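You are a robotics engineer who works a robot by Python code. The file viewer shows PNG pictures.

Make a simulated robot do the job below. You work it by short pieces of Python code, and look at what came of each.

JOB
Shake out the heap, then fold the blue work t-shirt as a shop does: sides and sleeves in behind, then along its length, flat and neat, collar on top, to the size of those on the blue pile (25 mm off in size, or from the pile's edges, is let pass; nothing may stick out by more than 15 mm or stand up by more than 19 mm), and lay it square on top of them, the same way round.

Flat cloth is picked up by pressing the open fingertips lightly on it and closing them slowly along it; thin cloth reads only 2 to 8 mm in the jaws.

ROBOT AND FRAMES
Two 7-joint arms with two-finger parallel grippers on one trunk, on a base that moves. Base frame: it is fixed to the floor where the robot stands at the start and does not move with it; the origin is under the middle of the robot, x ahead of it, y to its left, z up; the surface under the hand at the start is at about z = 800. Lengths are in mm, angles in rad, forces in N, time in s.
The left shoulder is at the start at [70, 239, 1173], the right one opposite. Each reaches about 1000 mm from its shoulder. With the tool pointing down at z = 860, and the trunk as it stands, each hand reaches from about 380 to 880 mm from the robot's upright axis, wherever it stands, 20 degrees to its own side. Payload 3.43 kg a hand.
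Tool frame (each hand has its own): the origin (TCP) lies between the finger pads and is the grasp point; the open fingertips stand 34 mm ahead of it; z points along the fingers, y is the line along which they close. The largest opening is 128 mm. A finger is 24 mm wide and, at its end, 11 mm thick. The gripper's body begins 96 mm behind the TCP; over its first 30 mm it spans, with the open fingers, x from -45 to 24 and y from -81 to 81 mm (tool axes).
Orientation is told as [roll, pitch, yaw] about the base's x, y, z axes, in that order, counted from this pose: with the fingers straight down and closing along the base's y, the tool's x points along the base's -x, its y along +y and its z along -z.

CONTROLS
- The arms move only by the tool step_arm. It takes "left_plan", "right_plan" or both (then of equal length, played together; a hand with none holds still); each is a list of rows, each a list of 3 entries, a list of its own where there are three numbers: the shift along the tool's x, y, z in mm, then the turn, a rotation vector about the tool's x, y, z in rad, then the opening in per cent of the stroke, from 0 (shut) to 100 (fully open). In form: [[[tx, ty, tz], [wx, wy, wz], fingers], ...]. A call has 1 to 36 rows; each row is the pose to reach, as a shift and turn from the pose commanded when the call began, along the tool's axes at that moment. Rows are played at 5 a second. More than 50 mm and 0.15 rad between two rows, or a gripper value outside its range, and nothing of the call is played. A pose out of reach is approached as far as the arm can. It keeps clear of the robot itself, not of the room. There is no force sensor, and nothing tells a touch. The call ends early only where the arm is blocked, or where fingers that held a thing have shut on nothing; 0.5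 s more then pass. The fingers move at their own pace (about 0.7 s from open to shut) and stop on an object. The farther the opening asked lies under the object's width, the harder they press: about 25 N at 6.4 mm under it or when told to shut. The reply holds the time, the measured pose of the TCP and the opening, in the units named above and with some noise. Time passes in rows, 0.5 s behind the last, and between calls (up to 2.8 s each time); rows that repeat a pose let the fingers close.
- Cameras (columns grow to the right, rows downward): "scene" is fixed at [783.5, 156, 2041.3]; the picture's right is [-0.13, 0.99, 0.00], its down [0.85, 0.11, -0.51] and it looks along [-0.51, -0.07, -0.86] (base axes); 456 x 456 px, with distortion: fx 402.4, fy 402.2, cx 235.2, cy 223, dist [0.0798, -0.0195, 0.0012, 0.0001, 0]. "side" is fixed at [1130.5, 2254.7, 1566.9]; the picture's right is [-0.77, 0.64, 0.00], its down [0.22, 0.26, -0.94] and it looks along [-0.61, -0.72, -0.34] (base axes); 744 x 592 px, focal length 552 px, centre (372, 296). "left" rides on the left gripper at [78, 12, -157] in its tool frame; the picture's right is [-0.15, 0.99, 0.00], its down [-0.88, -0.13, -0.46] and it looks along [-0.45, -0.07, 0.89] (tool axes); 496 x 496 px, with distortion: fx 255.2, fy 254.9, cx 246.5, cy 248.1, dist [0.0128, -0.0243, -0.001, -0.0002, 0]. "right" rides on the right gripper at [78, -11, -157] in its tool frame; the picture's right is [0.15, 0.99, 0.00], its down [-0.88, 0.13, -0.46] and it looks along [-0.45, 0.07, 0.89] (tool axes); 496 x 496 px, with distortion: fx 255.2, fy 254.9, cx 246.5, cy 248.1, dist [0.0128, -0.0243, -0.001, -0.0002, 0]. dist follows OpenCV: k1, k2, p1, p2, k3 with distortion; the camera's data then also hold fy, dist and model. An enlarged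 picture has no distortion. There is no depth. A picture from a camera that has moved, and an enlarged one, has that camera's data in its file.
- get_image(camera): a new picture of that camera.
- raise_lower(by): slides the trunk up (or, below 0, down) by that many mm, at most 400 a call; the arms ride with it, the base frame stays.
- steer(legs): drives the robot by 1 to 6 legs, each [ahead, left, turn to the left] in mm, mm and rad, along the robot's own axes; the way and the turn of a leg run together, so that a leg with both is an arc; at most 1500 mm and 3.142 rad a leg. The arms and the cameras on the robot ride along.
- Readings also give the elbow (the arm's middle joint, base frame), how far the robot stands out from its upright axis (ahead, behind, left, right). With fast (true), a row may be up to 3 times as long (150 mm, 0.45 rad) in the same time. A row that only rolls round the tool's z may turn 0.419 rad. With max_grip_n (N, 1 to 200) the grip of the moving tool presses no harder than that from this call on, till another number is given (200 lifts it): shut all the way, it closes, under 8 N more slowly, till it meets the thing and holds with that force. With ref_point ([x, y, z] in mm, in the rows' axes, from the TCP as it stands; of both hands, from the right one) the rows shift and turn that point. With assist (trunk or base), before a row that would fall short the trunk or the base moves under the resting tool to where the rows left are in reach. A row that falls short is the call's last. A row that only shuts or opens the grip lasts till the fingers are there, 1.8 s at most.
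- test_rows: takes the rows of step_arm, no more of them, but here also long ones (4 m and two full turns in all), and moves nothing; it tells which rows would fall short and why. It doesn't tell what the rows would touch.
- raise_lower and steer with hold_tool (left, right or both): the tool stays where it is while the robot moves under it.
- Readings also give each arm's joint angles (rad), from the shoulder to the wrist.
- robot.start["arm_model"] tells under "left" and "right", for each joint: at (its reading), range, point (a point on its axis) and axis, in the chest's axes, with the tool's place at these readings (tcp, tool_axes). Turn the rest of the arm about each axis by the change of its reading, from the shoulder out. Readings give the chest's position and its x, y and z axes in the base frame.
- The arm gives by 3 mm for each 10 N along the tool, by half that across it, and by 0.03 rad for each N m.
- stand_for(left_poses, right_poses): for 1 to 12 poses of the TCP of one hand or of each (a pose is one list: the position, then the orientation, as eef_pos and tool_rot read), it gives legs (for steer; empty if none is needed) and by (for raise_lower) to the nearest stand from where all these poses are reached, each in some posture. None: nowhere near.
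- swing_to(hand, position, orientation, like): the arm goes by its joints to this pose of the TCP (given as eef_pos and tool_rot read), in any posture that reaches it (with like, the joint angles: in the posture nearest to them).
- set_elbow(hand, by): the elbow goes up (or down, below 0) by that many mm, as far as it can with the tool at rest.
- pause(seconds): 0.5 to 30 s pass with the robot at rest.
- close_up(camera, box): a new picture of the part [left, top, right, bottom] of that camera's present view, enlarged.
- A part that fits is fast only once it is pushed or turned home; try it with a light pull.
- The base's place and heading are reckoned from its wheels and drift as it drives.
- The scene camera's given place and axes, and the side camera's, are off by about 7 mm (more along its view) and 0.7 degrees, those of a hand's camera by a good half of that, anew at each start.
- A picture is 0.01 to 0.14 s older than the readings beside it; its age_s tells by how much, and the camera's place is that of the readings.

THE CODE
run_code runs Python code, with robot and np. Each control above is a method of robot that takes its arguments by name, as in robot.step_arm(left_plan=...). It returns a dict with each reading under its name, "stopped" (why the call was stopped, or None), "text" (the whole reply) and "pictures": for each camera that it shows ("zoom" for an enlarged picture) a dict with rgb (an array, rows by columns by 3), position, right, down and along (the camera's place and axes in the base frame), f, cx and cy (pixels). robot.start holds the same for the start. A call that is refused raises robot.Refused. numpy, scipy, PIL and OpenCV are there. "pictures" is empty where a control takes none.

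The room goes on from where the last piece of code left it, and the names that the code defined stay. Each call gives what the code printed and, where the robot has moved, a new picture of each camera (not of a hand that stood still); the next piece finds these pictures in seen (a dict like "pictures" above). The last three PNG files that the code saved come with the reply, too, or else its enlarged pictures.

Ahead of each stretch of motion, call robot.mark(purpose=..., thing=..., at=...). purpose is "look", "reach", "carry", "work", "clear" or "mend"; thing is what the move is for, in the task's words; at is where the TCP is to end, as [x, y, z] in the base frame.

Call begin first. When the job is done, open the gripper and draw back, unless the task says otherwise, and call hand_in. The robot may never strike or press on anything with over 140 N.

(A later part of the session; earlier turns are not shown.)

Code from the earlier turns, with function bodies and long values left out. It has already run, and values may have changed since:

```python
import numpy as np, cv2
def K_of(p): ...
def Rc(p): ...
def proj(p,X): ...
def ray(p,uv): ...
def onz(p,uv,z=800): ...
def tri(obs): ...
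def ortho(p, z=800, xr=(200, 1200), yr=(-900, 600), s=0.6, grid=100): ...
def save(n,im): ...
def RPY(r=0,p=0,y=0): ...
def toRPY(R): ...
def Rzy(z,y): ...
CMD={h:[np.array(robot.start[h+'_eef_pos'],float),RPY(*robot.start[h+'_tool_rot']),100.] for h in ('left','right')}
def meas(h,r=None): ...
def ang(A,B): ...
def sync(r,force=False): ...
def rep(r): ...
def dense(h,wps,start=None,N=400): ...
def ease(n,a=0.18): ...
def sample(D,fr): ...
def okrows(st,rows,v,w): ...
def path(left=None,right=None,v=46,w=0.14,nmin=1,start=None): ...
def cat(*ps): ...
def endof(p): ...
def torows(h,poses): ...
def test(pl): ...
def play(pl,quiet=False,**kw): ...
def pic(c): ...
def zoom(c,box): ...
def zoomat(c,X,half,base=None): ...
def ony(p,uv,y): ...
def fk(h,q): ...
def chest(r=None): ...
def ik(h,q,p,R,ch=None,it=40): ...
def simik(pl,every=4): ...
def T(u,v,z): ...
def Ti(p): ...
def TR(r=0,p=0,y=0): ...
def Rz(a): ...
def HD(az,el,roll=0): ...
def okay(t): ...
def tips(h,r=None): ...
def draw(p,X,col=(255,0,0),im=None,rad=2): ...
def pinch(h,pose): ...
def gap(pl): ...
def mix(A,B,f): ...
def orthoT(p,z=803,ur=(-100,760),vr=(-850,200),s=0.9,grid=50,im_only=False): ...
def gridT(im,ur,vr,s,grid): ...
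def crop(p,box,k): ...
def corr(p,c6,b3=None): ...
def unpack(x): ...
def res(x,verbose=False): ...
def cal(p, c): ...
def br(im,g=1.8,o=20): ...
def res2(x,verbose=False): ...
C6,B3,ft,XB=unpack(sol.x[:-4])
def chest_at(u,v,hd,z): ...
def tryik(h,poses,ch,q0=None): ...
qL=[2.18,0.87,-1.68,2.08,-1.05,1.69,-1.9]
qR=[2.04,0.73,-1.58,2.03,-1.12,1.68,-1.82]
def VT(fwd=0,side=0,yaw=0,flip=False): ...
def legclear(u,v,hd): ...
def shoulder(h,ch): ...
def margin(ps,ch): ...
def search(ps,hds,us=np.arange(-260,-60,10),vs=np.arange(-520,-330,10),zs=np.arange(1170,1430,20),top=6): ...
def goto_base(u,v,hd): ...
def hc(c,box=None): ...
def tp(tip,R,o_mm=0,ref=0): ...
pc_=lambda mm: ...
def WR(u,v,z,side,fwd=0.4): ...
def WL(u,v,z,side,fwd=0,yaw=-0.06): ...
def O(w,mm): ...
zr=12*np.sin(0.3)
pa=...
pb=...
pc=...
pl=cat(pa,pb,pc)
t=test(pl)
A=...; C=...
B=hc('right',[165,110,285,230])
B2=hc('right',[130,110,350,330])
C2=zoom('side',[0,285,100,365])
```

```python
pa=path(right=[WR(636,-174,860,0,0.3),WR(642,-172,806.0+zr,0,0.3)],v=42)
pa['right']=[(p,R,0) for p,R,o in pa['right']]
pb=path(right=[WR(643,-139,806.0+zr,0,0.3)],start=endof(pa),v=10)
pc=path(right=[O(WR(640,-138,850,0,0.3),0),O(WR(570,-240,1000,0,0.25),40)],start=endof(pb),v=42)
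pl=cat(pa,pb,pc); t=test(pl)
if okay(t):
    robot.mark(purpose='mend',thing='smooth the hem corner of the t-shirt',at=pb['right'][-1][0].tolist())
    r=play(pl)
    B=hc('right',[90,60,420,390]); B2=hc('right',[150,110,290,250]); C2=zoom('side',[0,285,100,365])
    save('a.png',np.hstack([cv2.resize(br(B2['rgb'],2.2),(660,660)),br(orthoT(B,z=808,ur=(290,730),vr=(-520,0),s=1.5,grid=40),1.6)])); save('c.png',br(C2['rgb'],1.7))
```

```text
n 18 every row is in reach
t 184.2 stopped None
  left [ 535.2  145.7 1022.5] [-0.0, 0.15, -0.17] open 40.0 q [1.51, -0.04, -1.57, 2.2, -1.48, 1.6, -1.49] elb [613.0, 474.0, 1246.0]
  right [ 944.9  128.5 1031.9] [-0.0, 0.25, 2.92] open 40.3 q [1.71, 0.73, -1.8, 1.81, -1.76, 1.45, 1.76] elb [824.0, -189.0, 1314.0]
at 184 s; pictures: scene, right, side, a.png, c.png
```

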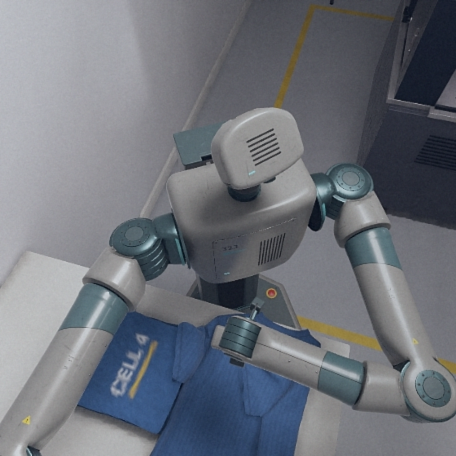

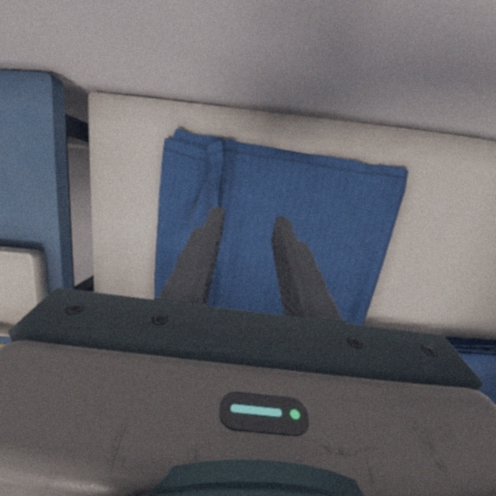

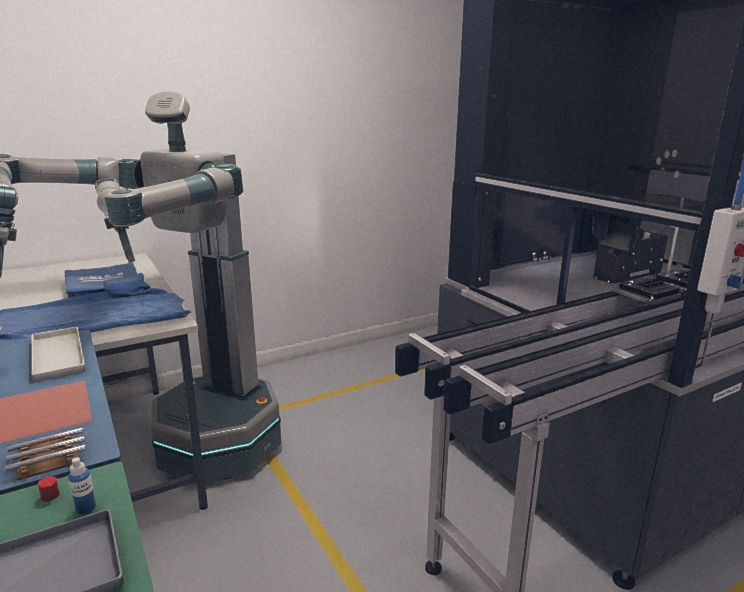

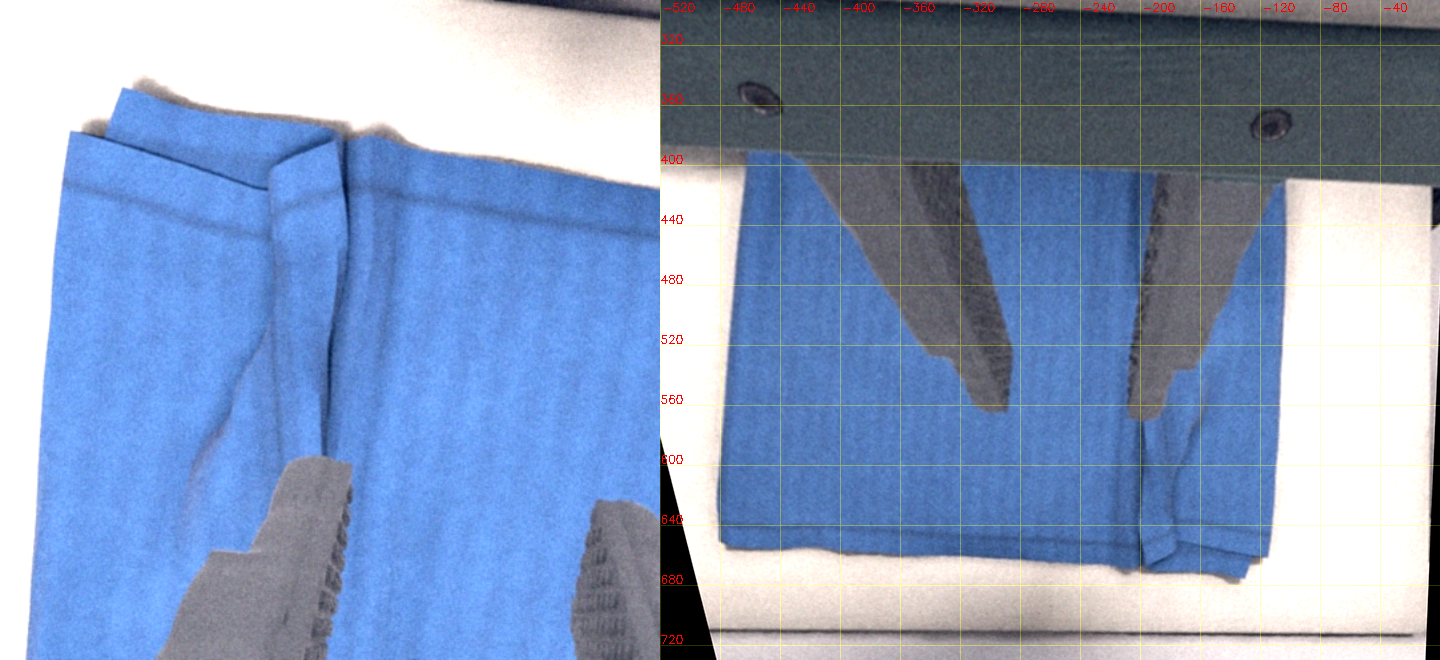

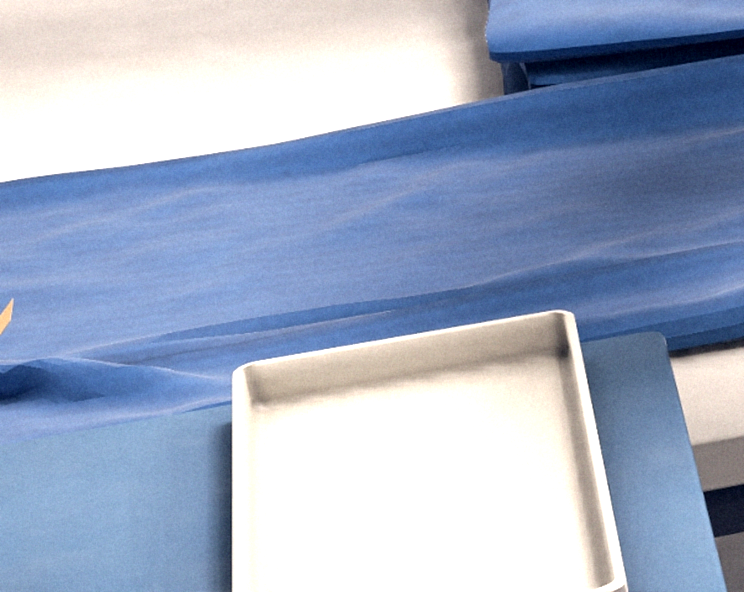

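```python
psR={'left':[(T(615,-460,836),VT(0.45)),(T(612,-310,845),VT(0.45,-0.45))],
     'right':[(T(150,-490,890),VT(-0.2,0.2,0,True)),(T(160,-360,1010),VT(-0.25,0,0,True)),(T(175,-195,850),VT(-0.25,-0.45,0,True))]}
hds=[-0.15,-0.25,-0.35,-0.45]
o=search(psR,hds,zs=[1273],us=np.arange(-220,-90,10),vs=np.arange(-440,-330,10))
for hd in hds: print([tuple(np.round(x,2).tolist()) for x in o if x[3]==hd][:3], margin(psR,chest_at(-125,-388,hd,1273)),legclear(-125,-388,hd))
ch=chest_at(-140,-388,-0.3,1273)
tryik('left',psR['left'],ch,qL); tryik('right',psR['right'],ch,qR[:6]+[1.3])
```

```text
[(72.07, -160.0, -390.0, -0.15, 1273.0), (69.52, -160.0, -380.0, -0.15, 1273.0), (68.89, -170.0, -390.0, -0.15, 1273.0)] 41.505757624294915 36.39544858975711
[(82.42, -160.0, -360.0, -0.25, 1273.0), (80.45, -150.0, -370.0, -0.25, 1273.0), (76.65, -170.0, -360.0, -0.25, 1273.0)] 63.14058599422691 45.85422147615549
[(82.81, -130.0, -360.0, -0.35, 1273.0), (80.25, -140.0, -360.0, -0.35, 1273.0), (78.37, -130.0, -370.0, -0.35, 1273.0)] 67.2650618792278 51.88730831410186
[(80.02, -120.0, -360.0, -0.45, 1273.0), (79.32, -100.0, -370.0, -0.45, 1273.0), (78.26, -110.0, -370.0, -0.45, 1273.0)] 56.03366112826404 54.434428494184715
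left [ 615. -460.  836.] err0 [1.43, 0.37, -1.99, 1.39, -2.13, 1.05, -1.53] elb [ 418. -176. 1206.] wr [ 512. -460. 1048.]
left [ 612. -310.  845.] err0 [1.38, 0.88, -1.95, 1.66, -2.24, 0.53, -1.53] elb [ 361.   34. 1206.] wr [ 509. -218. 1036.]
right [ 150. -490.  890.] err0 [1.39, 0.34, -1.91, 2.27, -1.76, 1.17, 1.61] elb [ 206. -866. 1192.] wr [ 197. -536. 1117.]
right [ 160. -360. 1010.] err0 [1.59, -0.1, -1.69, 2.05, -1.36, 1.39, 1.81] elb [ 278. -690. 1280.] wr [ 218. -360. 1239.]
right [ 175. -195.  850.] err148 [0.91, -0.4, -1.72, 1.17, -1.89, 2.01, 1.66] elb [ 197. -537. 1038.] wr [ 297. -219.  982.]
at 184 s; pictures: none, as the robot has not moved
```

```python
for (u,v,hd) in [(-165,-370,0.0),(-170,-360,0.1)]:
    ch=chest_at(u,v,hd,1273); print(u,v,hd,legclear(u,v,hd))
    tryik('left',[(T(615,-460,836),VT(0.5)),(T(612,-310,845),VT(0.45,-0.45))],ch,qL)
    tryik('right',[(T(150,-490,890),VT(-0.1,0.2,0,True)),(T(160,-360,1010),VT(-0.1,0,0,True)),(T(175,-195,850),VT(-0.05,-0.3,0,True))],ch,qR[:6]+[1.3])
```

```text
-165 -370 0.0 53.01785668734101
left [ 615. -460.  836.] err0 [1.36, -0.13, -1.97, 0.86, -2.01, 0.94, -1.86] elb [ 311. -215. 1176.] wr [ 502. -460. 1043.]
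left [ 612. -310.  845.] err0 [1.36, 0.39, -1.89, 1.26, -1.85, 0.53, -1.97] elb [ 298.    4. 1181.] wr [ 509. -218. 1036.]
right [ 150. -490.  890.] err0 [1.37, 0.69, -1.94, 2.48, -2.02, 1.18, 1.84] elb [ 240. -860. 1193.] wr [ 174. -537. 1120.]
right [ 160. -360. 1010.] err0 [1.61, 0.2, -1.7, 2.31, -1.54, 1.4, 2.1] elb [ 327. -664. 1286.] wr [ 184. -360. 1245.]
right [ 175. -195.  850.] err0 [1.37, -0.36, -1.96, 1.55, -1.59, 1.51, 1.95] elb [ 281. -431. 1186.] wr [ 187. -125. 1075.]
-170 -360 0.1 53.39878523470617
left [ 615. -460.  836.] err0 [1.3, -0.34, -1.95, 0.55, -1.92, 0.91, -2.09] elb [ 263. -250. 1159.] wr [ 502. -460. 1043.]
left [ 612. -310.  845.] err0 [1.37, 0.21, -1.92, 1.1, -1.69, 0.52, -2.13] elb [ 278.  -15. 1178.] wr [ 509. -218. 1036.]
right [ 150. -490.  890.] err11 [1.35, 0.84, -1.95, 2.51, -2.07, 1.18, 1.86] elb [ 247. -859. 1194.] wr [ 181. -536. 1116.]
right [ 160. -360. 1010.] err0 [1.6, 0.32, -1.7, 2.39, -1.56, 1.41, 2.15] elb [ 344. -655. 1281.] wr [ 184. -360. 1245.]
right [ 175. -195.  850.] err0 [1.37, -0.23, -1.94, 1.64, -1.61, 1.51, 2.02] elb [ 304. -424. 1183.] wr [ 187. -125. 1075.]
at 184 s; pictures: none, as the robot has not moved
```

```python
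robot.mark(purpose='reach',thing='right side of the blue work t-shirt',at=T(150,-490,1000).tolist())
r=goto_base(-168,-372,0.0); rep(r)
def W(h,u,v,z,fwd,side,yaw=-0.06,mm=0): R_=VT(fwd,side,yaw,h=='right'); return (tp(T(u,v,z),R_),R_,pc_(mm))
pl=path(left=[W('left',330,-300,1000,0.2,0,-0.3,36),W('left',520,-400,960,0.45,0,-0.06,32),W('left',595,-462,885,0.5,0,-0.06,32)],
        right=[W('right',380,-690,1000,0.0,0,-0.3,40),W('right',220,-600,985,-0.25,0,-0.06,40),W('right',160,-500,950,-0.25,0,-0.06,40)],v=44)
t=test(pl); simik(pl,4); print(np.array([np.linalg.norm((a[0]-120*a[1][:,2])-(b[0]-120*b[1][:,2])) for a,b in zip(pl['left'],pl['right'])]))
```

```text
base [-168.5 -375.     0. ] 0.01100000000000001 None
t 186.6 stopped None
  left [ 473.2   -5.2 1022.9] [0.0, 0.15, -0.75] open 40.0 q [1.51, -0.04, -1.57, 2.21, -1.48, 1.6, -1.49] elb [721.0, 224.0, 1246.1]
  right [ 804.9 -247.3 1032.6] [-0.0, 0.25, 2.33] open 40.3 q [1.71, 0.73, -1.8, 1.81, -1.75, 1.45, 1.75] elb [529.0, -444.0, 1315.0]
n 18 every row is in reach
left 0 err0 [1.51, 0.01, -1.57, 2.23, -1.49, 1.6, -1.5] elb [ 728.  247. 1249.] wr [ 509.  -11. 1259.]
left 4 err0 [1.55, 0.39, -1.56, 2.32, -1.65, 1.59, -1.65] elb [ 732.  408. 1264.] wr [ 598.   98. 1268.]
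left 8 err0 [1.53, 0.51, -1.57, 2.15, -1.85, 1.53, -1.77] elb [ 721.  459. 1260.] wr [ 680.  123. 1260.]
left 12 err0 [1.48, 0.27, -1.61, 1.73, -2.08, 1.44, -1.74] elb [ 736.  358. 1235.] wr [ 753.   21. 1214.]
left 16 err0 [1.38, 0.05, -1.66, 1.28, -2.21, 1.25, -1.85] elb [ 723.  262. 1189.] wr [ 810.  -60. 1134.]
left 17 err0 [1.36, 0.02, -1.67, 1.22, -2.22, 1.23, -1.87] elb [ 719.  250. 1183.] wr [ 815.  -69. 1122.]
right 0 err0 [1.71, 0.76, -1.8, 1.81, -1.74, 1.45, 1.7] elb [ 522. -453. 1312.] wr [ 758. -216. 1263.]
right 4 err0 [1.72, 0.95, -1.79, 1.94, -1.58, 1.45, 1.38] elb [ 455. -503. 1308.] wr [ 705. -278. 1270.]
right 8 err0 [1.72, 1.02, -1.79, 2.13, -1.45, 1.49, 1.31] elb [ 431. -517. 1303.] wr [ 651. -262. 1265.]
right 12 err0 [1.67, 0.88, -1.79, 2.31, -1.37, 1.45, 1.47] elb [ 480. -488. 1296.] wr [ 609. -179. 1245.]
right 16 err0 [1.6, 0.65, -1.81, 2.41, -1.48, 1.35, 1.79] elb [ 556. -422. 1274.] wr [ 573.  -89. 1216.]
right 17 err0 [1.59, 0.62, -1.81, 2.41, -1.49, 1.34, 1.83] elb [ 565. -411. 1270.] wr [ 571.  -78. 1212.]
[363.3 365.7 373.1 382.5 391.6 399.4 401.1 394.9 376.5 349.2 320.6 297.4 284.7 284.7 295.1 311.4 326.4 335.8]
at 187 s; pictures: scene, right, left, side
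```

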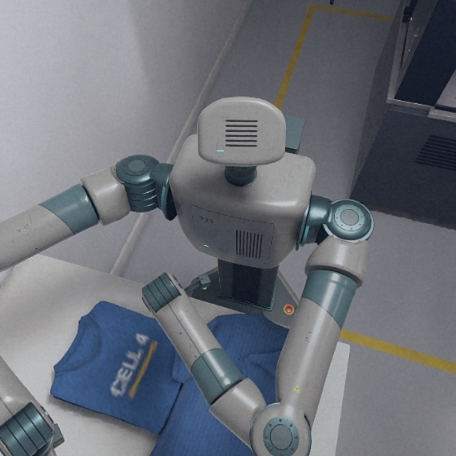

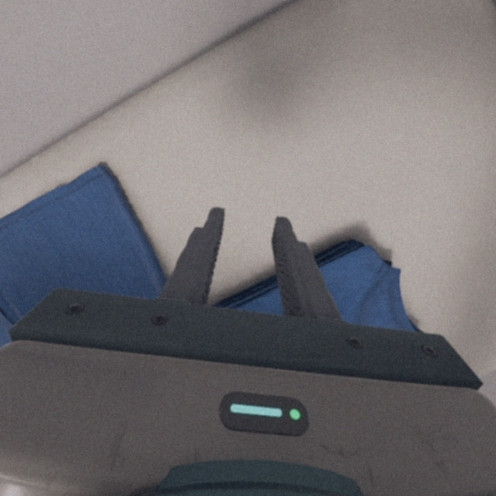

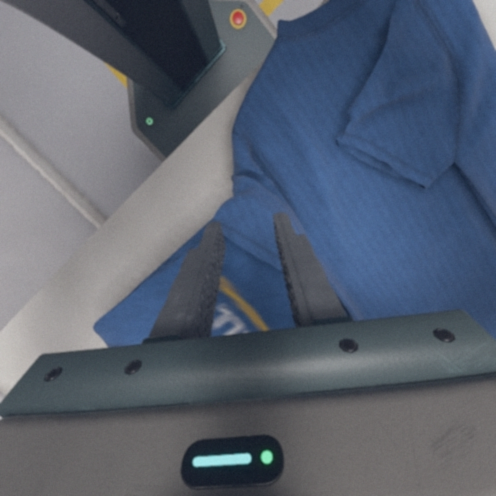

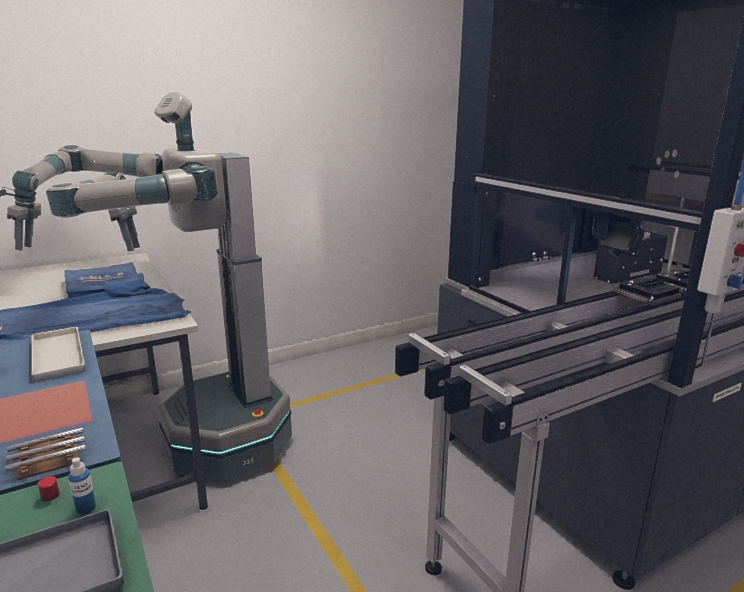

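```python
A0=hc('left',[170,110,350,290])
r=play(pl)
A=hc('left',[110,110,390,390]); B=hc('right',[110,90,390,370]); C=corr(zoom('side',[85,255,168,321]),C6['side'])
save('a.png',np.hstack([br(orthoT(B,z=860,ur=(20,300),vr=(-640,-340),s=2.4,grid=20),1.7),br(orthoT(A,z=804,ur=(450,730),vr=(-600,-300),s=2.4,grid=20),1.3)]))
B1=hc('right',[170,140,350,320]); save('b.png',np.hstack([br(B1['rgb'],2),br(A0['rgb'],1.5)])); save('c.png',br(C['rgb'],1.7))
```

```text
t 191.4 stopped None
  left [925.6 -93.7 914.6] [0.0, -0.5, -0.22] open 34.1 q [1.38, 0.02, -1.68, 1.23, -2.2, 1.23, -1.85] elb [720.0, 253.0, 1187.0]
  right [514.5 -66.2 983.1] [0.0, -0.25, 2.92] open 40.3 q [1.58, 0.62, -1.8, 2.42, -1.49, 1.35, 1.84] elb [563.0, -410.0, 1271.0]
at 191 s; pictures: scene, right, left, side, a.png, b.png, c.png
```

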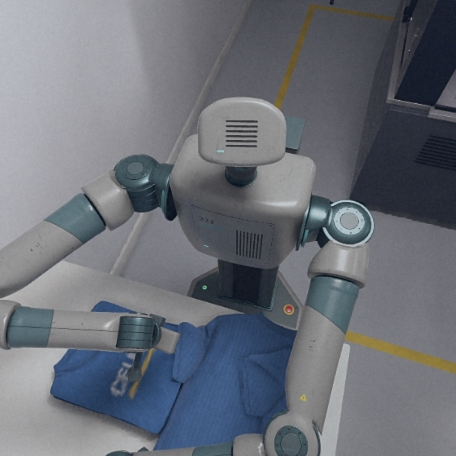

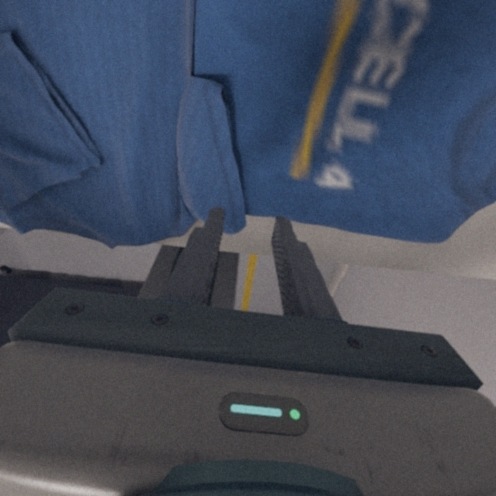

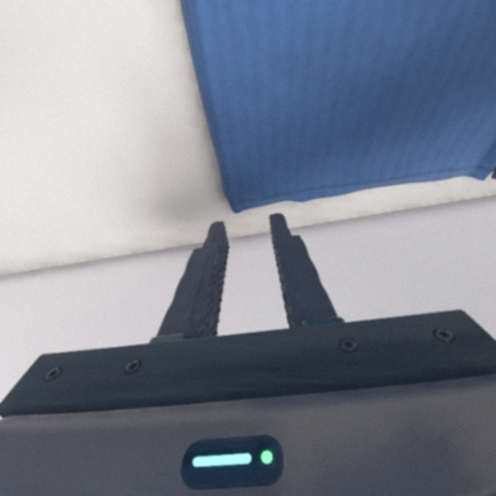

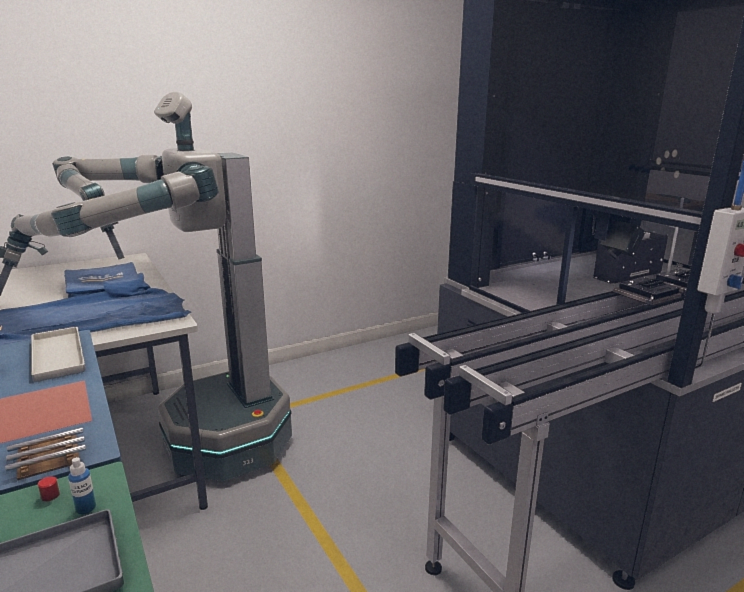

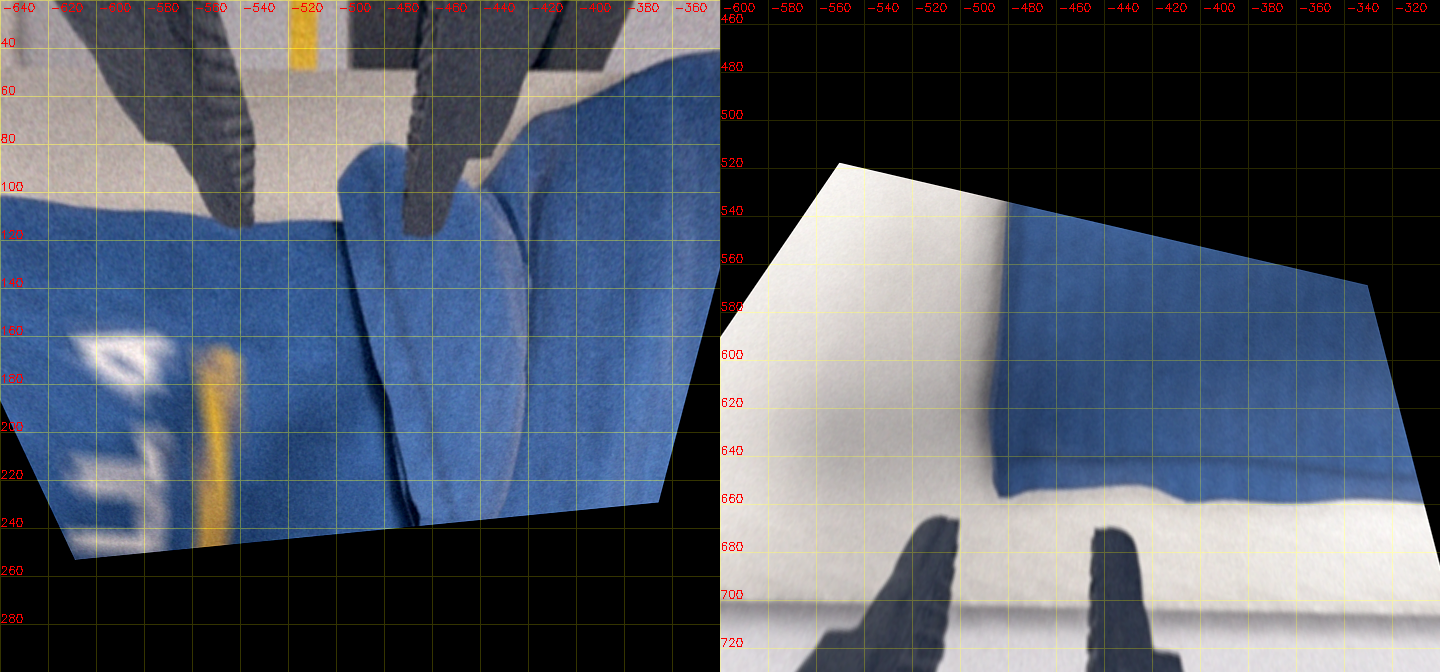

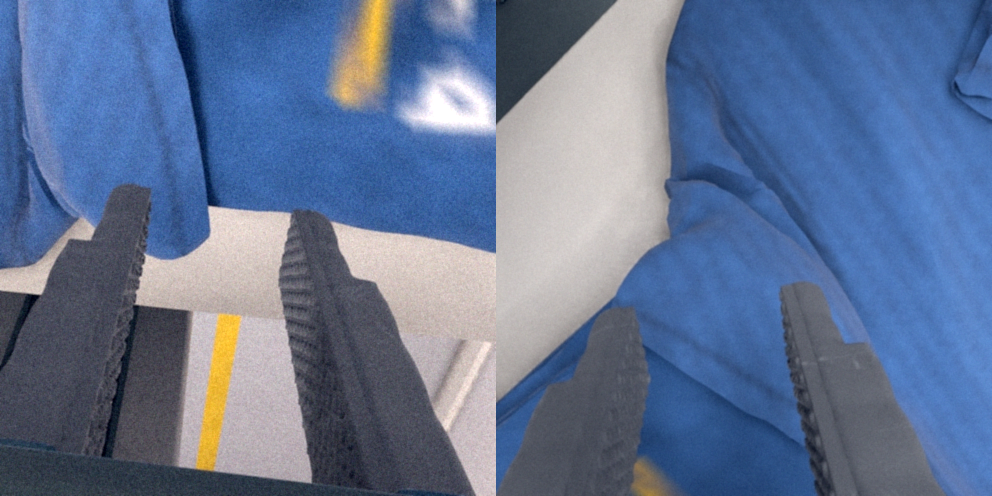

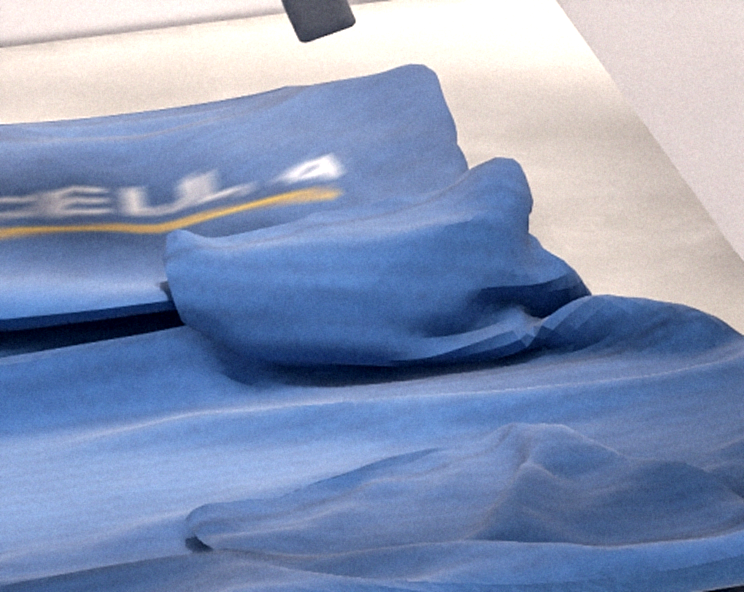

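```python
RN=corr(seen['right'],C6['right'])
X,e=tri([(B1,(210,238)),(C,(503,160))]); print('top corner',Ti(X),e)
X,e=tri([(RN,(221,86)),(C,(172,232))]); print('low corner',Ti(X),e)
RRg=VT(-0.22,0,0.15,True); RLg=VT(0.5,0,-0.06)
zl=801.5+12*np.sin(0.5); zr_=849+12*np.sin(0.22)
GR=tp(T(158,-462,zr_),RRg,35,+1); GL=tp(T(630,-463,zl),RLg,32,+1)
pl=path(left=[(GL+[0,0,25],RLg,pc_(32)),(GL,RLg,pc_(32))],right=[(GR+[0,0,30],RRg,pc_(35)),(GR,RRg,pc_(35))],v=28,w=0.12)
t=test(pl)
if okay(t):
    robot.mark(purpose='reach',thing='right side of the blue work t-shirt',at=GR.tolist())
    r=play(pl)
    for h in CMD: print(h,meas(h)[0]-CMD[h][0])
    A=hc('left',[170,160,330,320]); B=hc('right',[170,160,330,320]); C=zoom('side',[85,255,168,321])
    save('a.png',np.hstack([br(A['rgb'],1.4),br(B['rgb'],2)])); save('b.png',br(C['rgb']))
```

```text
top corner [  95.  -500.3  864.1] [array([-0. ,  3.8]), array([-3. ,  2.4])]
low corner [ 240.6 -465.6  864.5] [array([-0.1,  2. ]), array([-3.7,  0.8])]
n 5 every row is in reach
t 192.9 stopped None
  left [ 955.7 -116.8  837.6] [0.0, -0.5, -0.22] open 34.1 q [1.26, -0.12, -1.72, 0.86, -2.21, 1.04, -2.0] elb [691.0, 196.0, 1143.0]
  right [517.5 -43.8 895.2] [-0.02, -0.22, 3.13] open 33.8 q [1.43, 0.52, -1.92, 2.33, -1.74, 1.32, 1.69] elb [585.0, -374.0, 1209.0]
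left [-0.2 -0.6  0.5]
right [ 0.4 -0.5 10.4]
at 193 s; pictures: scene, right, left, side, a.png, b.png
```

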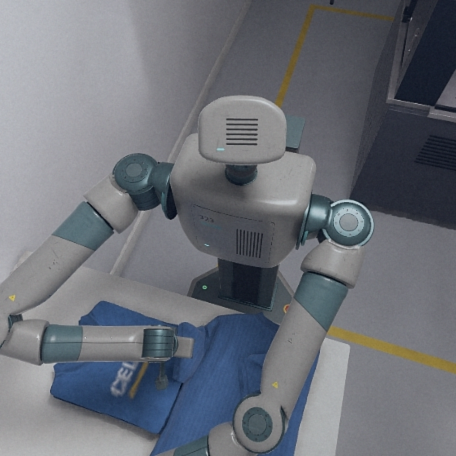

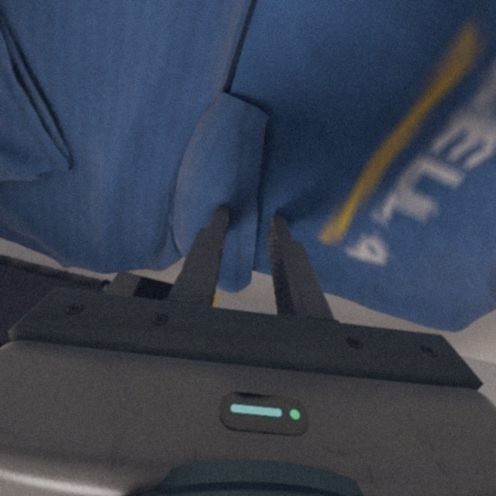

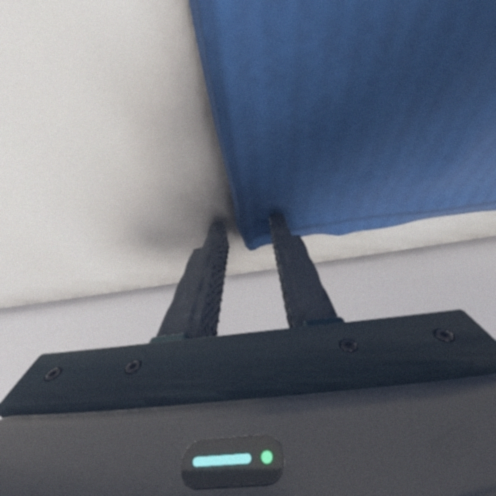

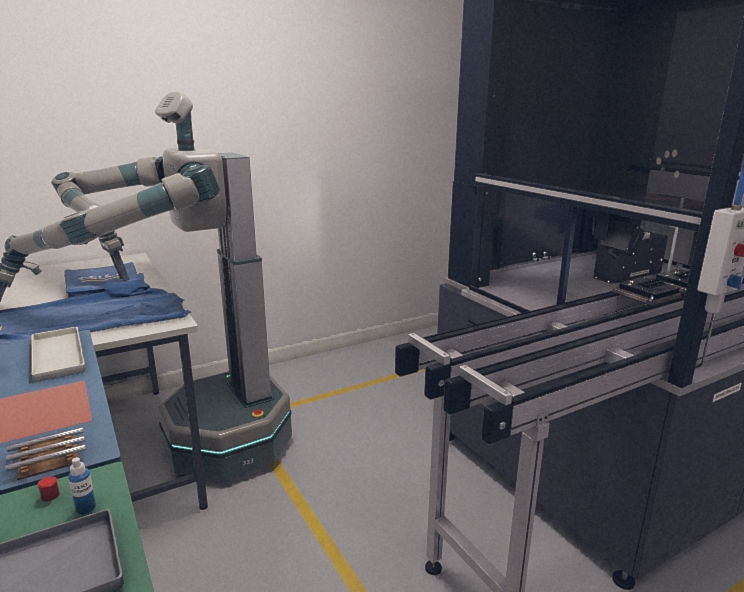

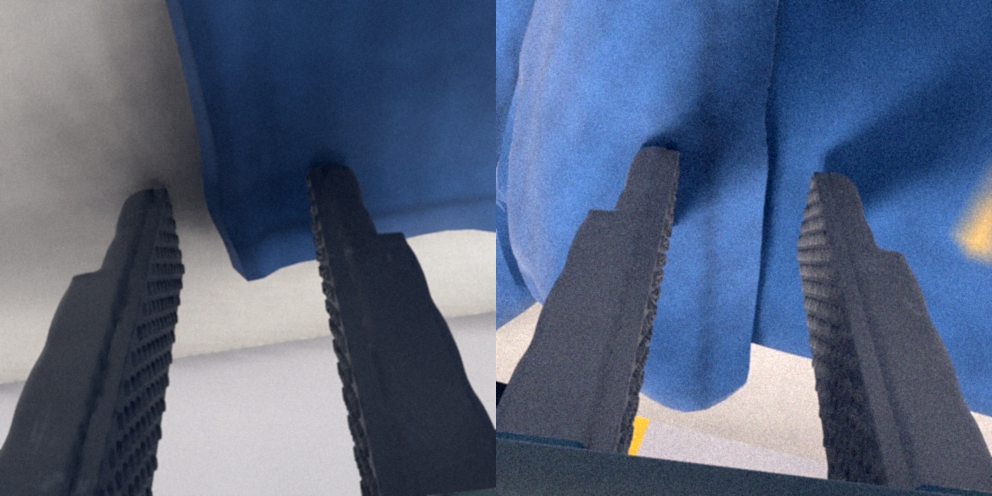

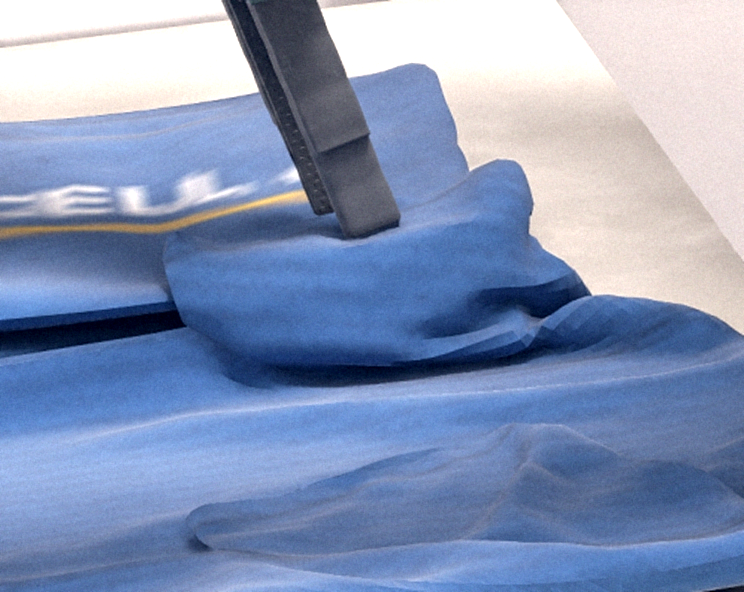

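```python
L=[];Rr=[]
for ol,orr in zip([32,27,22,17,13],[35,29,23,17,13]):
    L.append((tp(T(630,-463,zl-0.8),RLg,ol,+1),RLg,pc_(ol)))
    Rr.append((tp(T(158,-462,zr_+9.6),RRg,orr,+1),RRg,pc_(orr)))
L.append((L[-1][0],L[-1][1],0)); Rr.append((Rr[-1][0],Rr[-1][1],0))
r=play({'left':L,'right':Rr})
for h in CMD: print(h,meas(h)[0]-CMD[h][0])
A=hc('left',[170,160,330,320]); B=hc('right',[170,160,330,320])
save('a.png',np.hstack([br(A['rgb'],1.4),br(B['rgb'])]))
```

```text
t 199.4 stopped None
  left [ 958.1 -107.6  837.7] [-0.0, -0.5, -0.23] open 3.1 q [1.27, -0.09, -1.72, 0.9, -2.22, 1.04, -1.98] elb [696.0, 208.0, 1144.0]
  right [518.  -32.9 896.4] [-0.0, -0.22, 3.13] open 2.2 q [1.43, 0.48, -1.91, 2.32, -1.73, 1.34, 1.72] elb [594.0, -360.0, 1207.0]
left [ 0.  -0.7  1.4]
right [ 0.7 -0.6  2. ]
at 200 s; pictures: scene, right, left, side, a.png
```

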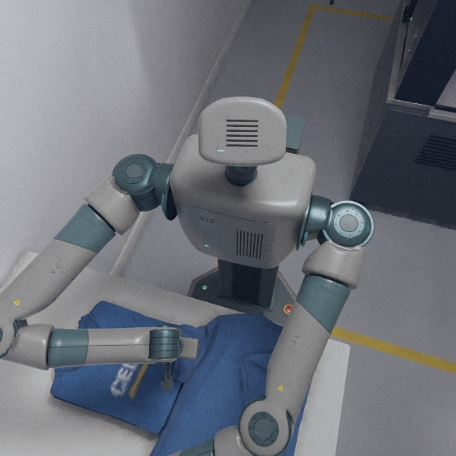

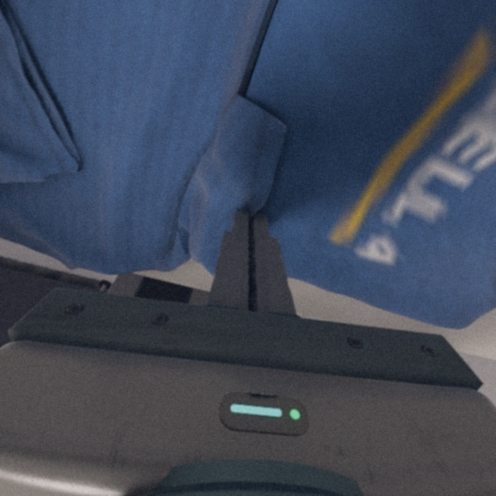

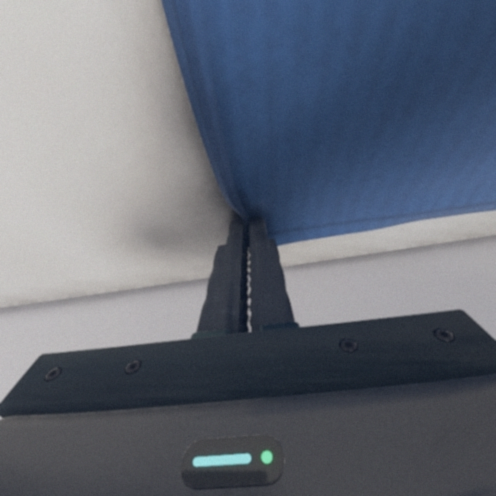

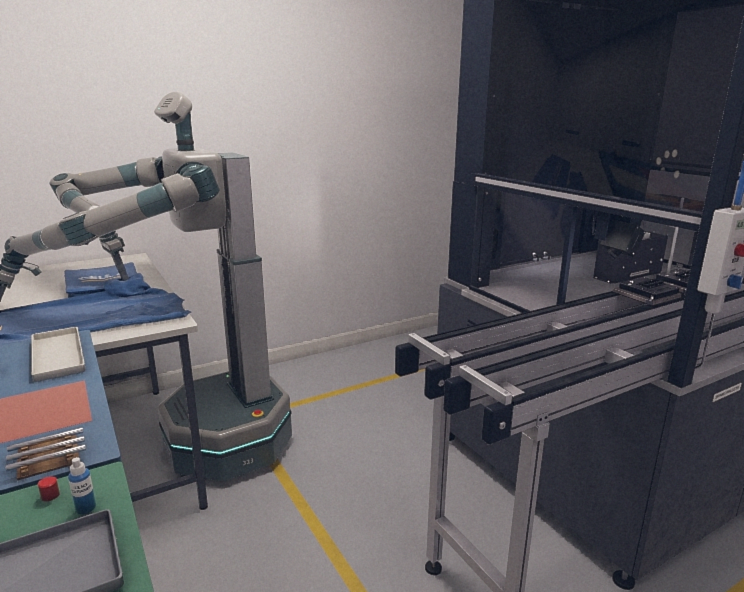

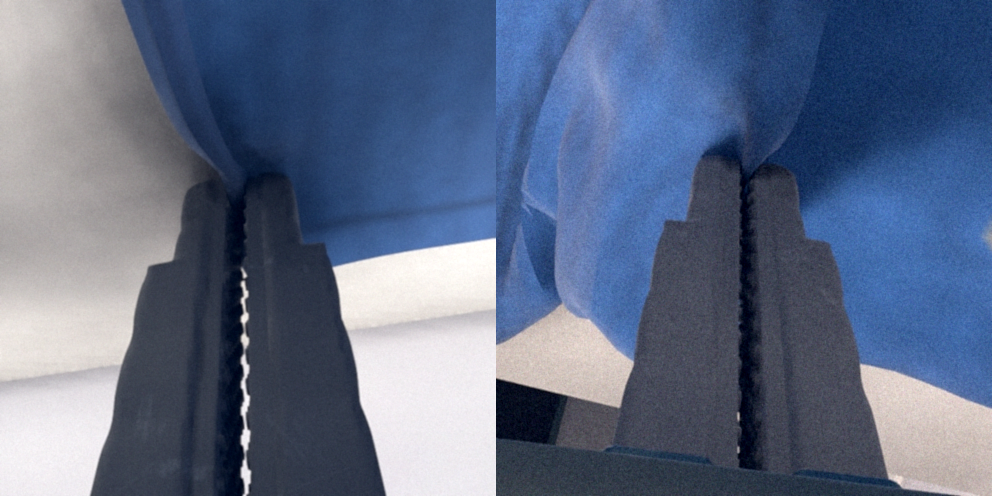

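```python
pl=path(left=[W('left',631,-448,842,0.5,0),W('left',634,-392,872,0.48,-0.05)],right=[W('right',160,-452,915,-0.22,0,0.1),W('right',163,-370,955,-0.2,0,0.0)],v=24,w=0.1)
t=test(pl)
if okay(t):
    robot.mark(purpose='work',thing='fold the right side and sleeve of the t-shirt in',at=T(175,-205,850).tolist())
    r=play(pl)
    C=zoom('side',[0,240,200,380]); save('b.png',br(C['rgb'],1.5))
```

```text
n 8 every row is in reach
t 202.3 stopped None
  left [976.6 -29.5 902.6] [-0.05, -0.48, -0.2] open 3.1 q [1.36, 0.14, -1.65, 1.19, -2.15, 1.12, -2.0] elb [726.0, 306.0, 1180.0]
  right [536.9  62.7 988.1] [-0.0, -0.2, 2.98] open 2.2 q [1.57, 0.26, -1.73, 2.26, -1.5, 1.36, 2.0] elb [641.0, -273.0, 1267.0]
at 202 s; pictures: scene, right, left, side, b.png
```

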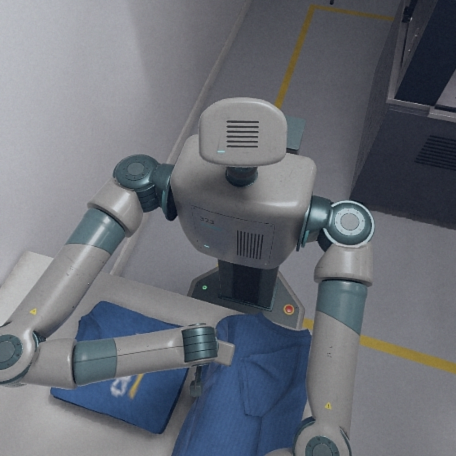

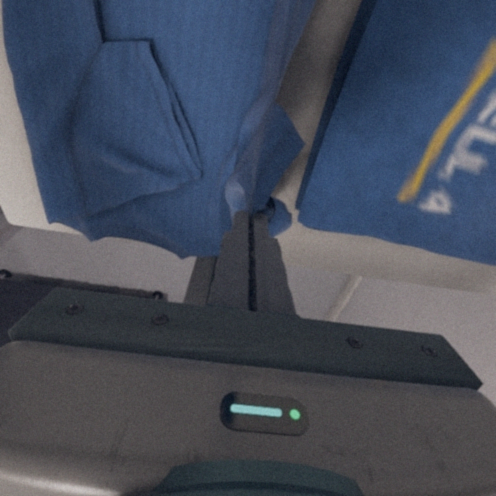

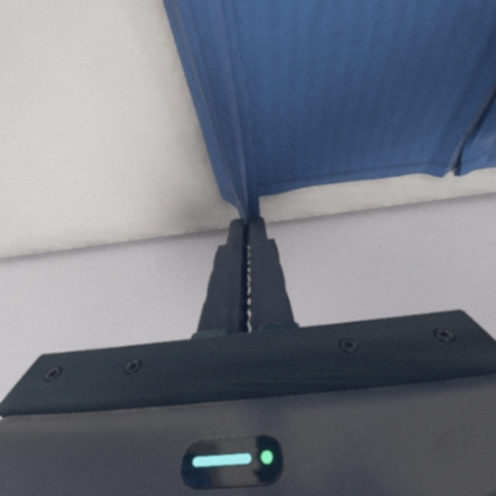

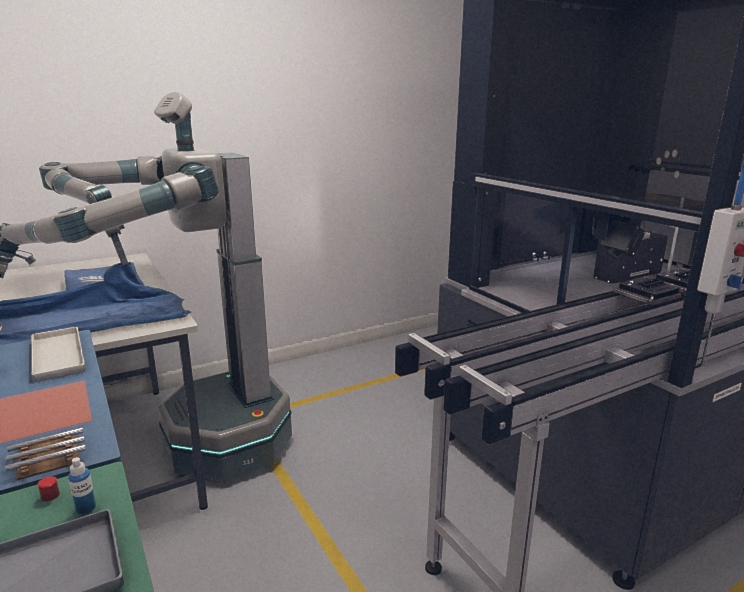

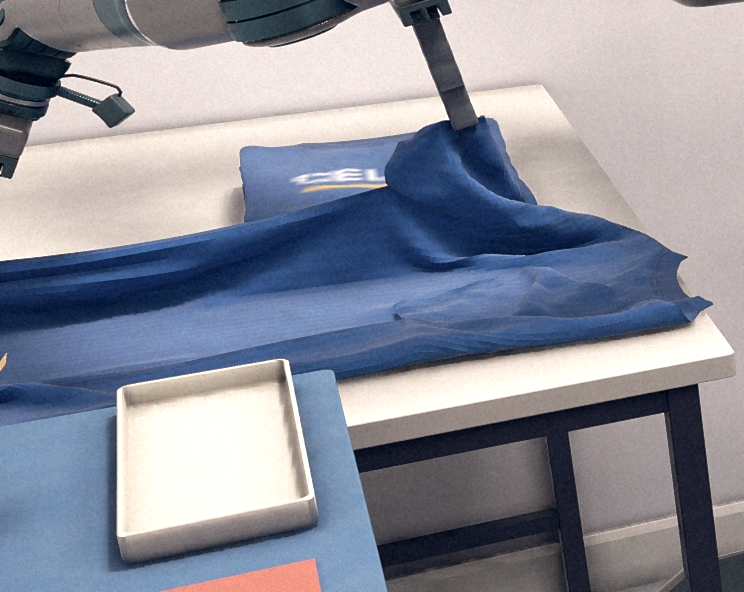

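```python
pl=path(left=[W('left',637,-365,869,0.46,-0.15),W('left',640,-332,850,0.45,-0.32),W('left',641,-311,822,0.45,-0.45)],
        right=[W('right',163,-300,945,-0.15,-0.1,-0.2),W('right',167,-240,898,-0.1,-0.25,-0.35),W('right',172,-208,842,-0.05,-0.35,-0.45)],v=22,w=0.1)
t=test(pl)
if okay(t):
    r=play(pl)
    C=zoom('side',[0,260,200,390]); save('b.png',br(C['rgb'],1.5)); Cz=zoom('scene',[170,296,330,456]); save('a.png',cv2.resize(br(Cz['rgb']),None,fx=1.6,fy=1.6,interpolation=cv2.INTER_CUBIC))
```

```text
n 12 every row is in reach
t 206.0 stopped None
  left [1000.    59.3  849.4] [-0.49, -0.4, -0.02] open 3.1 q [1.18, 0.41, -1.49, 1.2, -1.88, 0.75, -2.3] elb [702.0, 422.0, 1121.0]
  right [574.  230.8 873.2] [0.35, -0.05, 2.51] open 2.2 q [1.43, -0.32, -1.92, 1.53, -1.42, 1.48, 2.31] elb [647.0, -31.0, 1204.0]
at 206 s; pictures: scene, right, left, side, b.png, a.png
```

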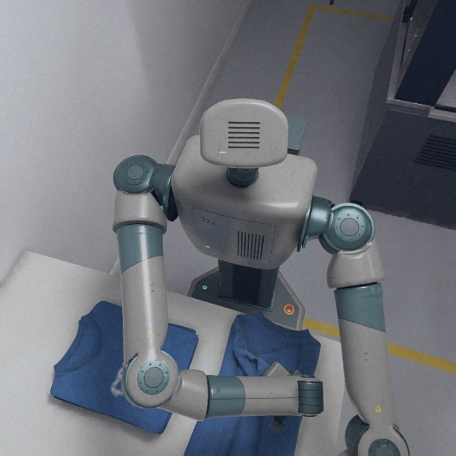

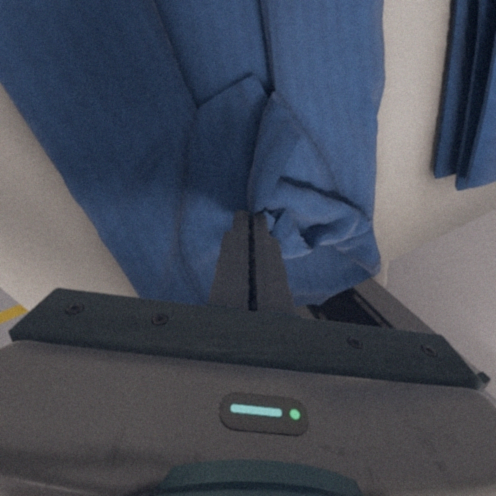

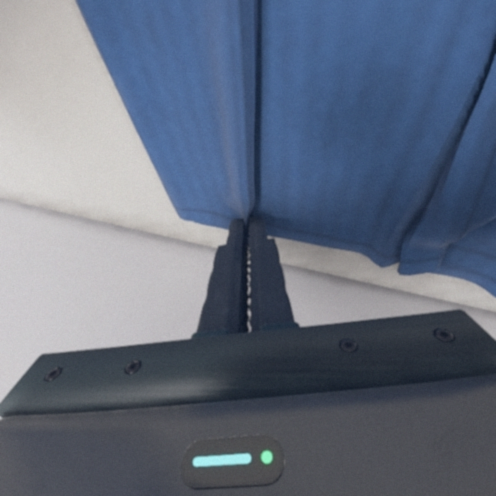

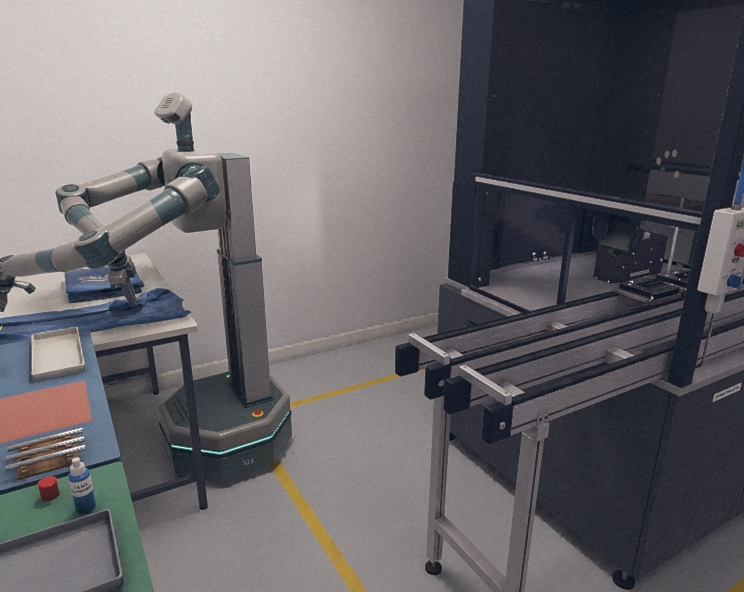

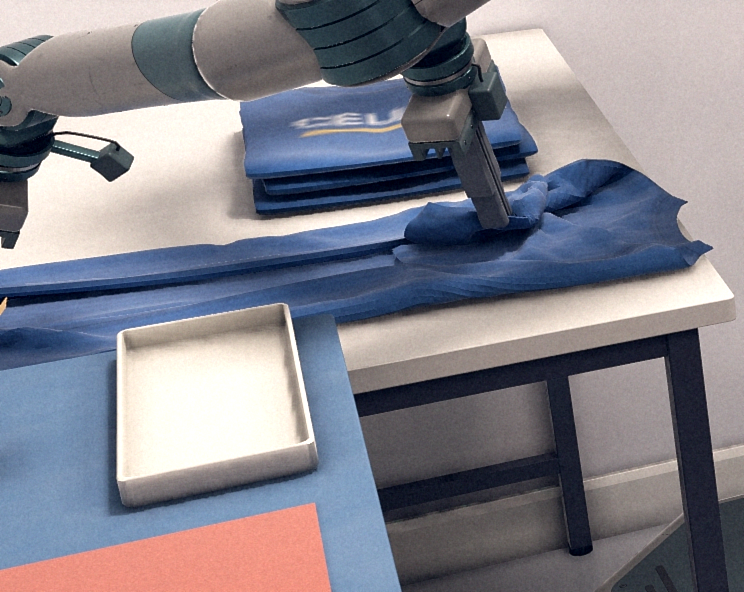

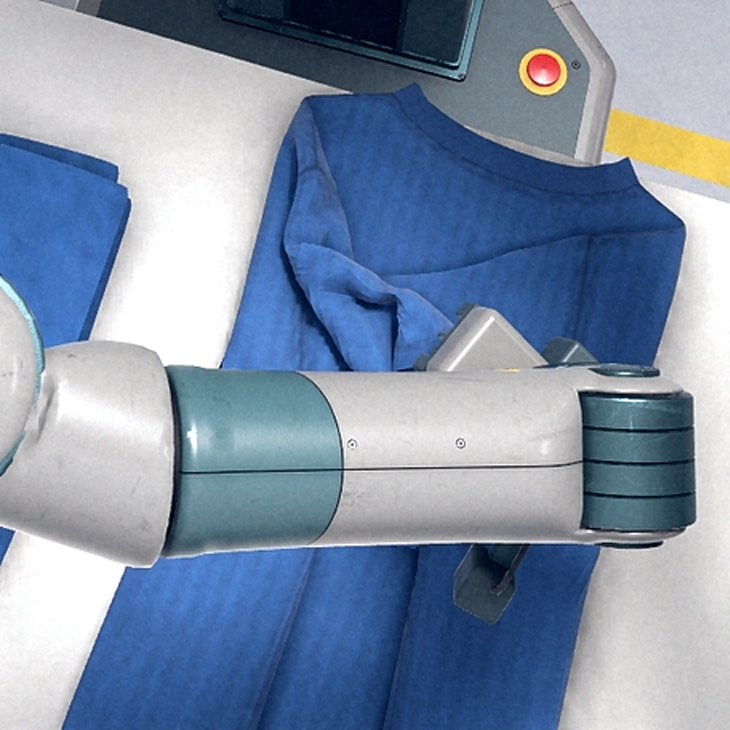

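```python
pa=path(left=[W('left',641,-307,816,0.45,-0.45)],right=[W('right',173,-205,832,-0.05,-0.35,-0.45)],v=15,w=0.1)
e=endof(pa); pb={h:[O(e[h],20)] for h in e}
pc=path(left=[W('left',640,-290,822,0.45,-0.45,mm=22),W('left',630,-275,870,0.42,-0.3,mm=26),W('left',560,-250,990,0.2,0,mm=40)],
        right=[W('right',175,-190,840,-0.05,-0.35,-0.45,22),W('right',170,-185,885,0,-0.25,-0.35,28),W('right',150,-265,960,0.1,0,-0.1,40)],start=endof(pb),v=30)
pl=cat(pa,pb,pc); t=test(pl)
if okay(t):
    r=play(pa,quiet=True)
    robot.mark(purpose='reach',thing='top corner of the right sleeve of the t-shirt',at=pc['right'][-1][0].tolist())
    r=play(cat(pb,pc))
    A=hc('left',[60,0,440,380]); B=hc('right',[130,60,380,310]); C=corr(zoom('side',[95,268,185,340]),C6['side'])
    save('a.png',np.hstack([cv2.resize(br(B['rgb'],2),(660,660),interpolation=cv2.INTER_CUBIC),br(orthoT(A,z=808,ur=(290,730),vr=(-480,0),s=1.5,grid=40),1.4)])); save('b.png',br(C['rgb'],1.6))
```

```text
n 11 every row is in reach
t 209.7 stopped None
  left [ 934.7  118.2 1022.9] [0.0, -0.2, -0.22] open 40.3 q [1.56, 0.44, -1.58, 1.48, -1.75, 1.44, -2.16] elb [728.0, 429.0, 1265.0]
  right [531.6 170.5 994.1] [-0.0, 0.1, 2.88] open 38.4 q [1.68, -0.13, -1.77, 2.2, -1.68, 1.41, 2.45] elb [663.0, -111.0, 1312.0]
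at 210 s; pictures: scene, right, left, side, a.png, b.png
```

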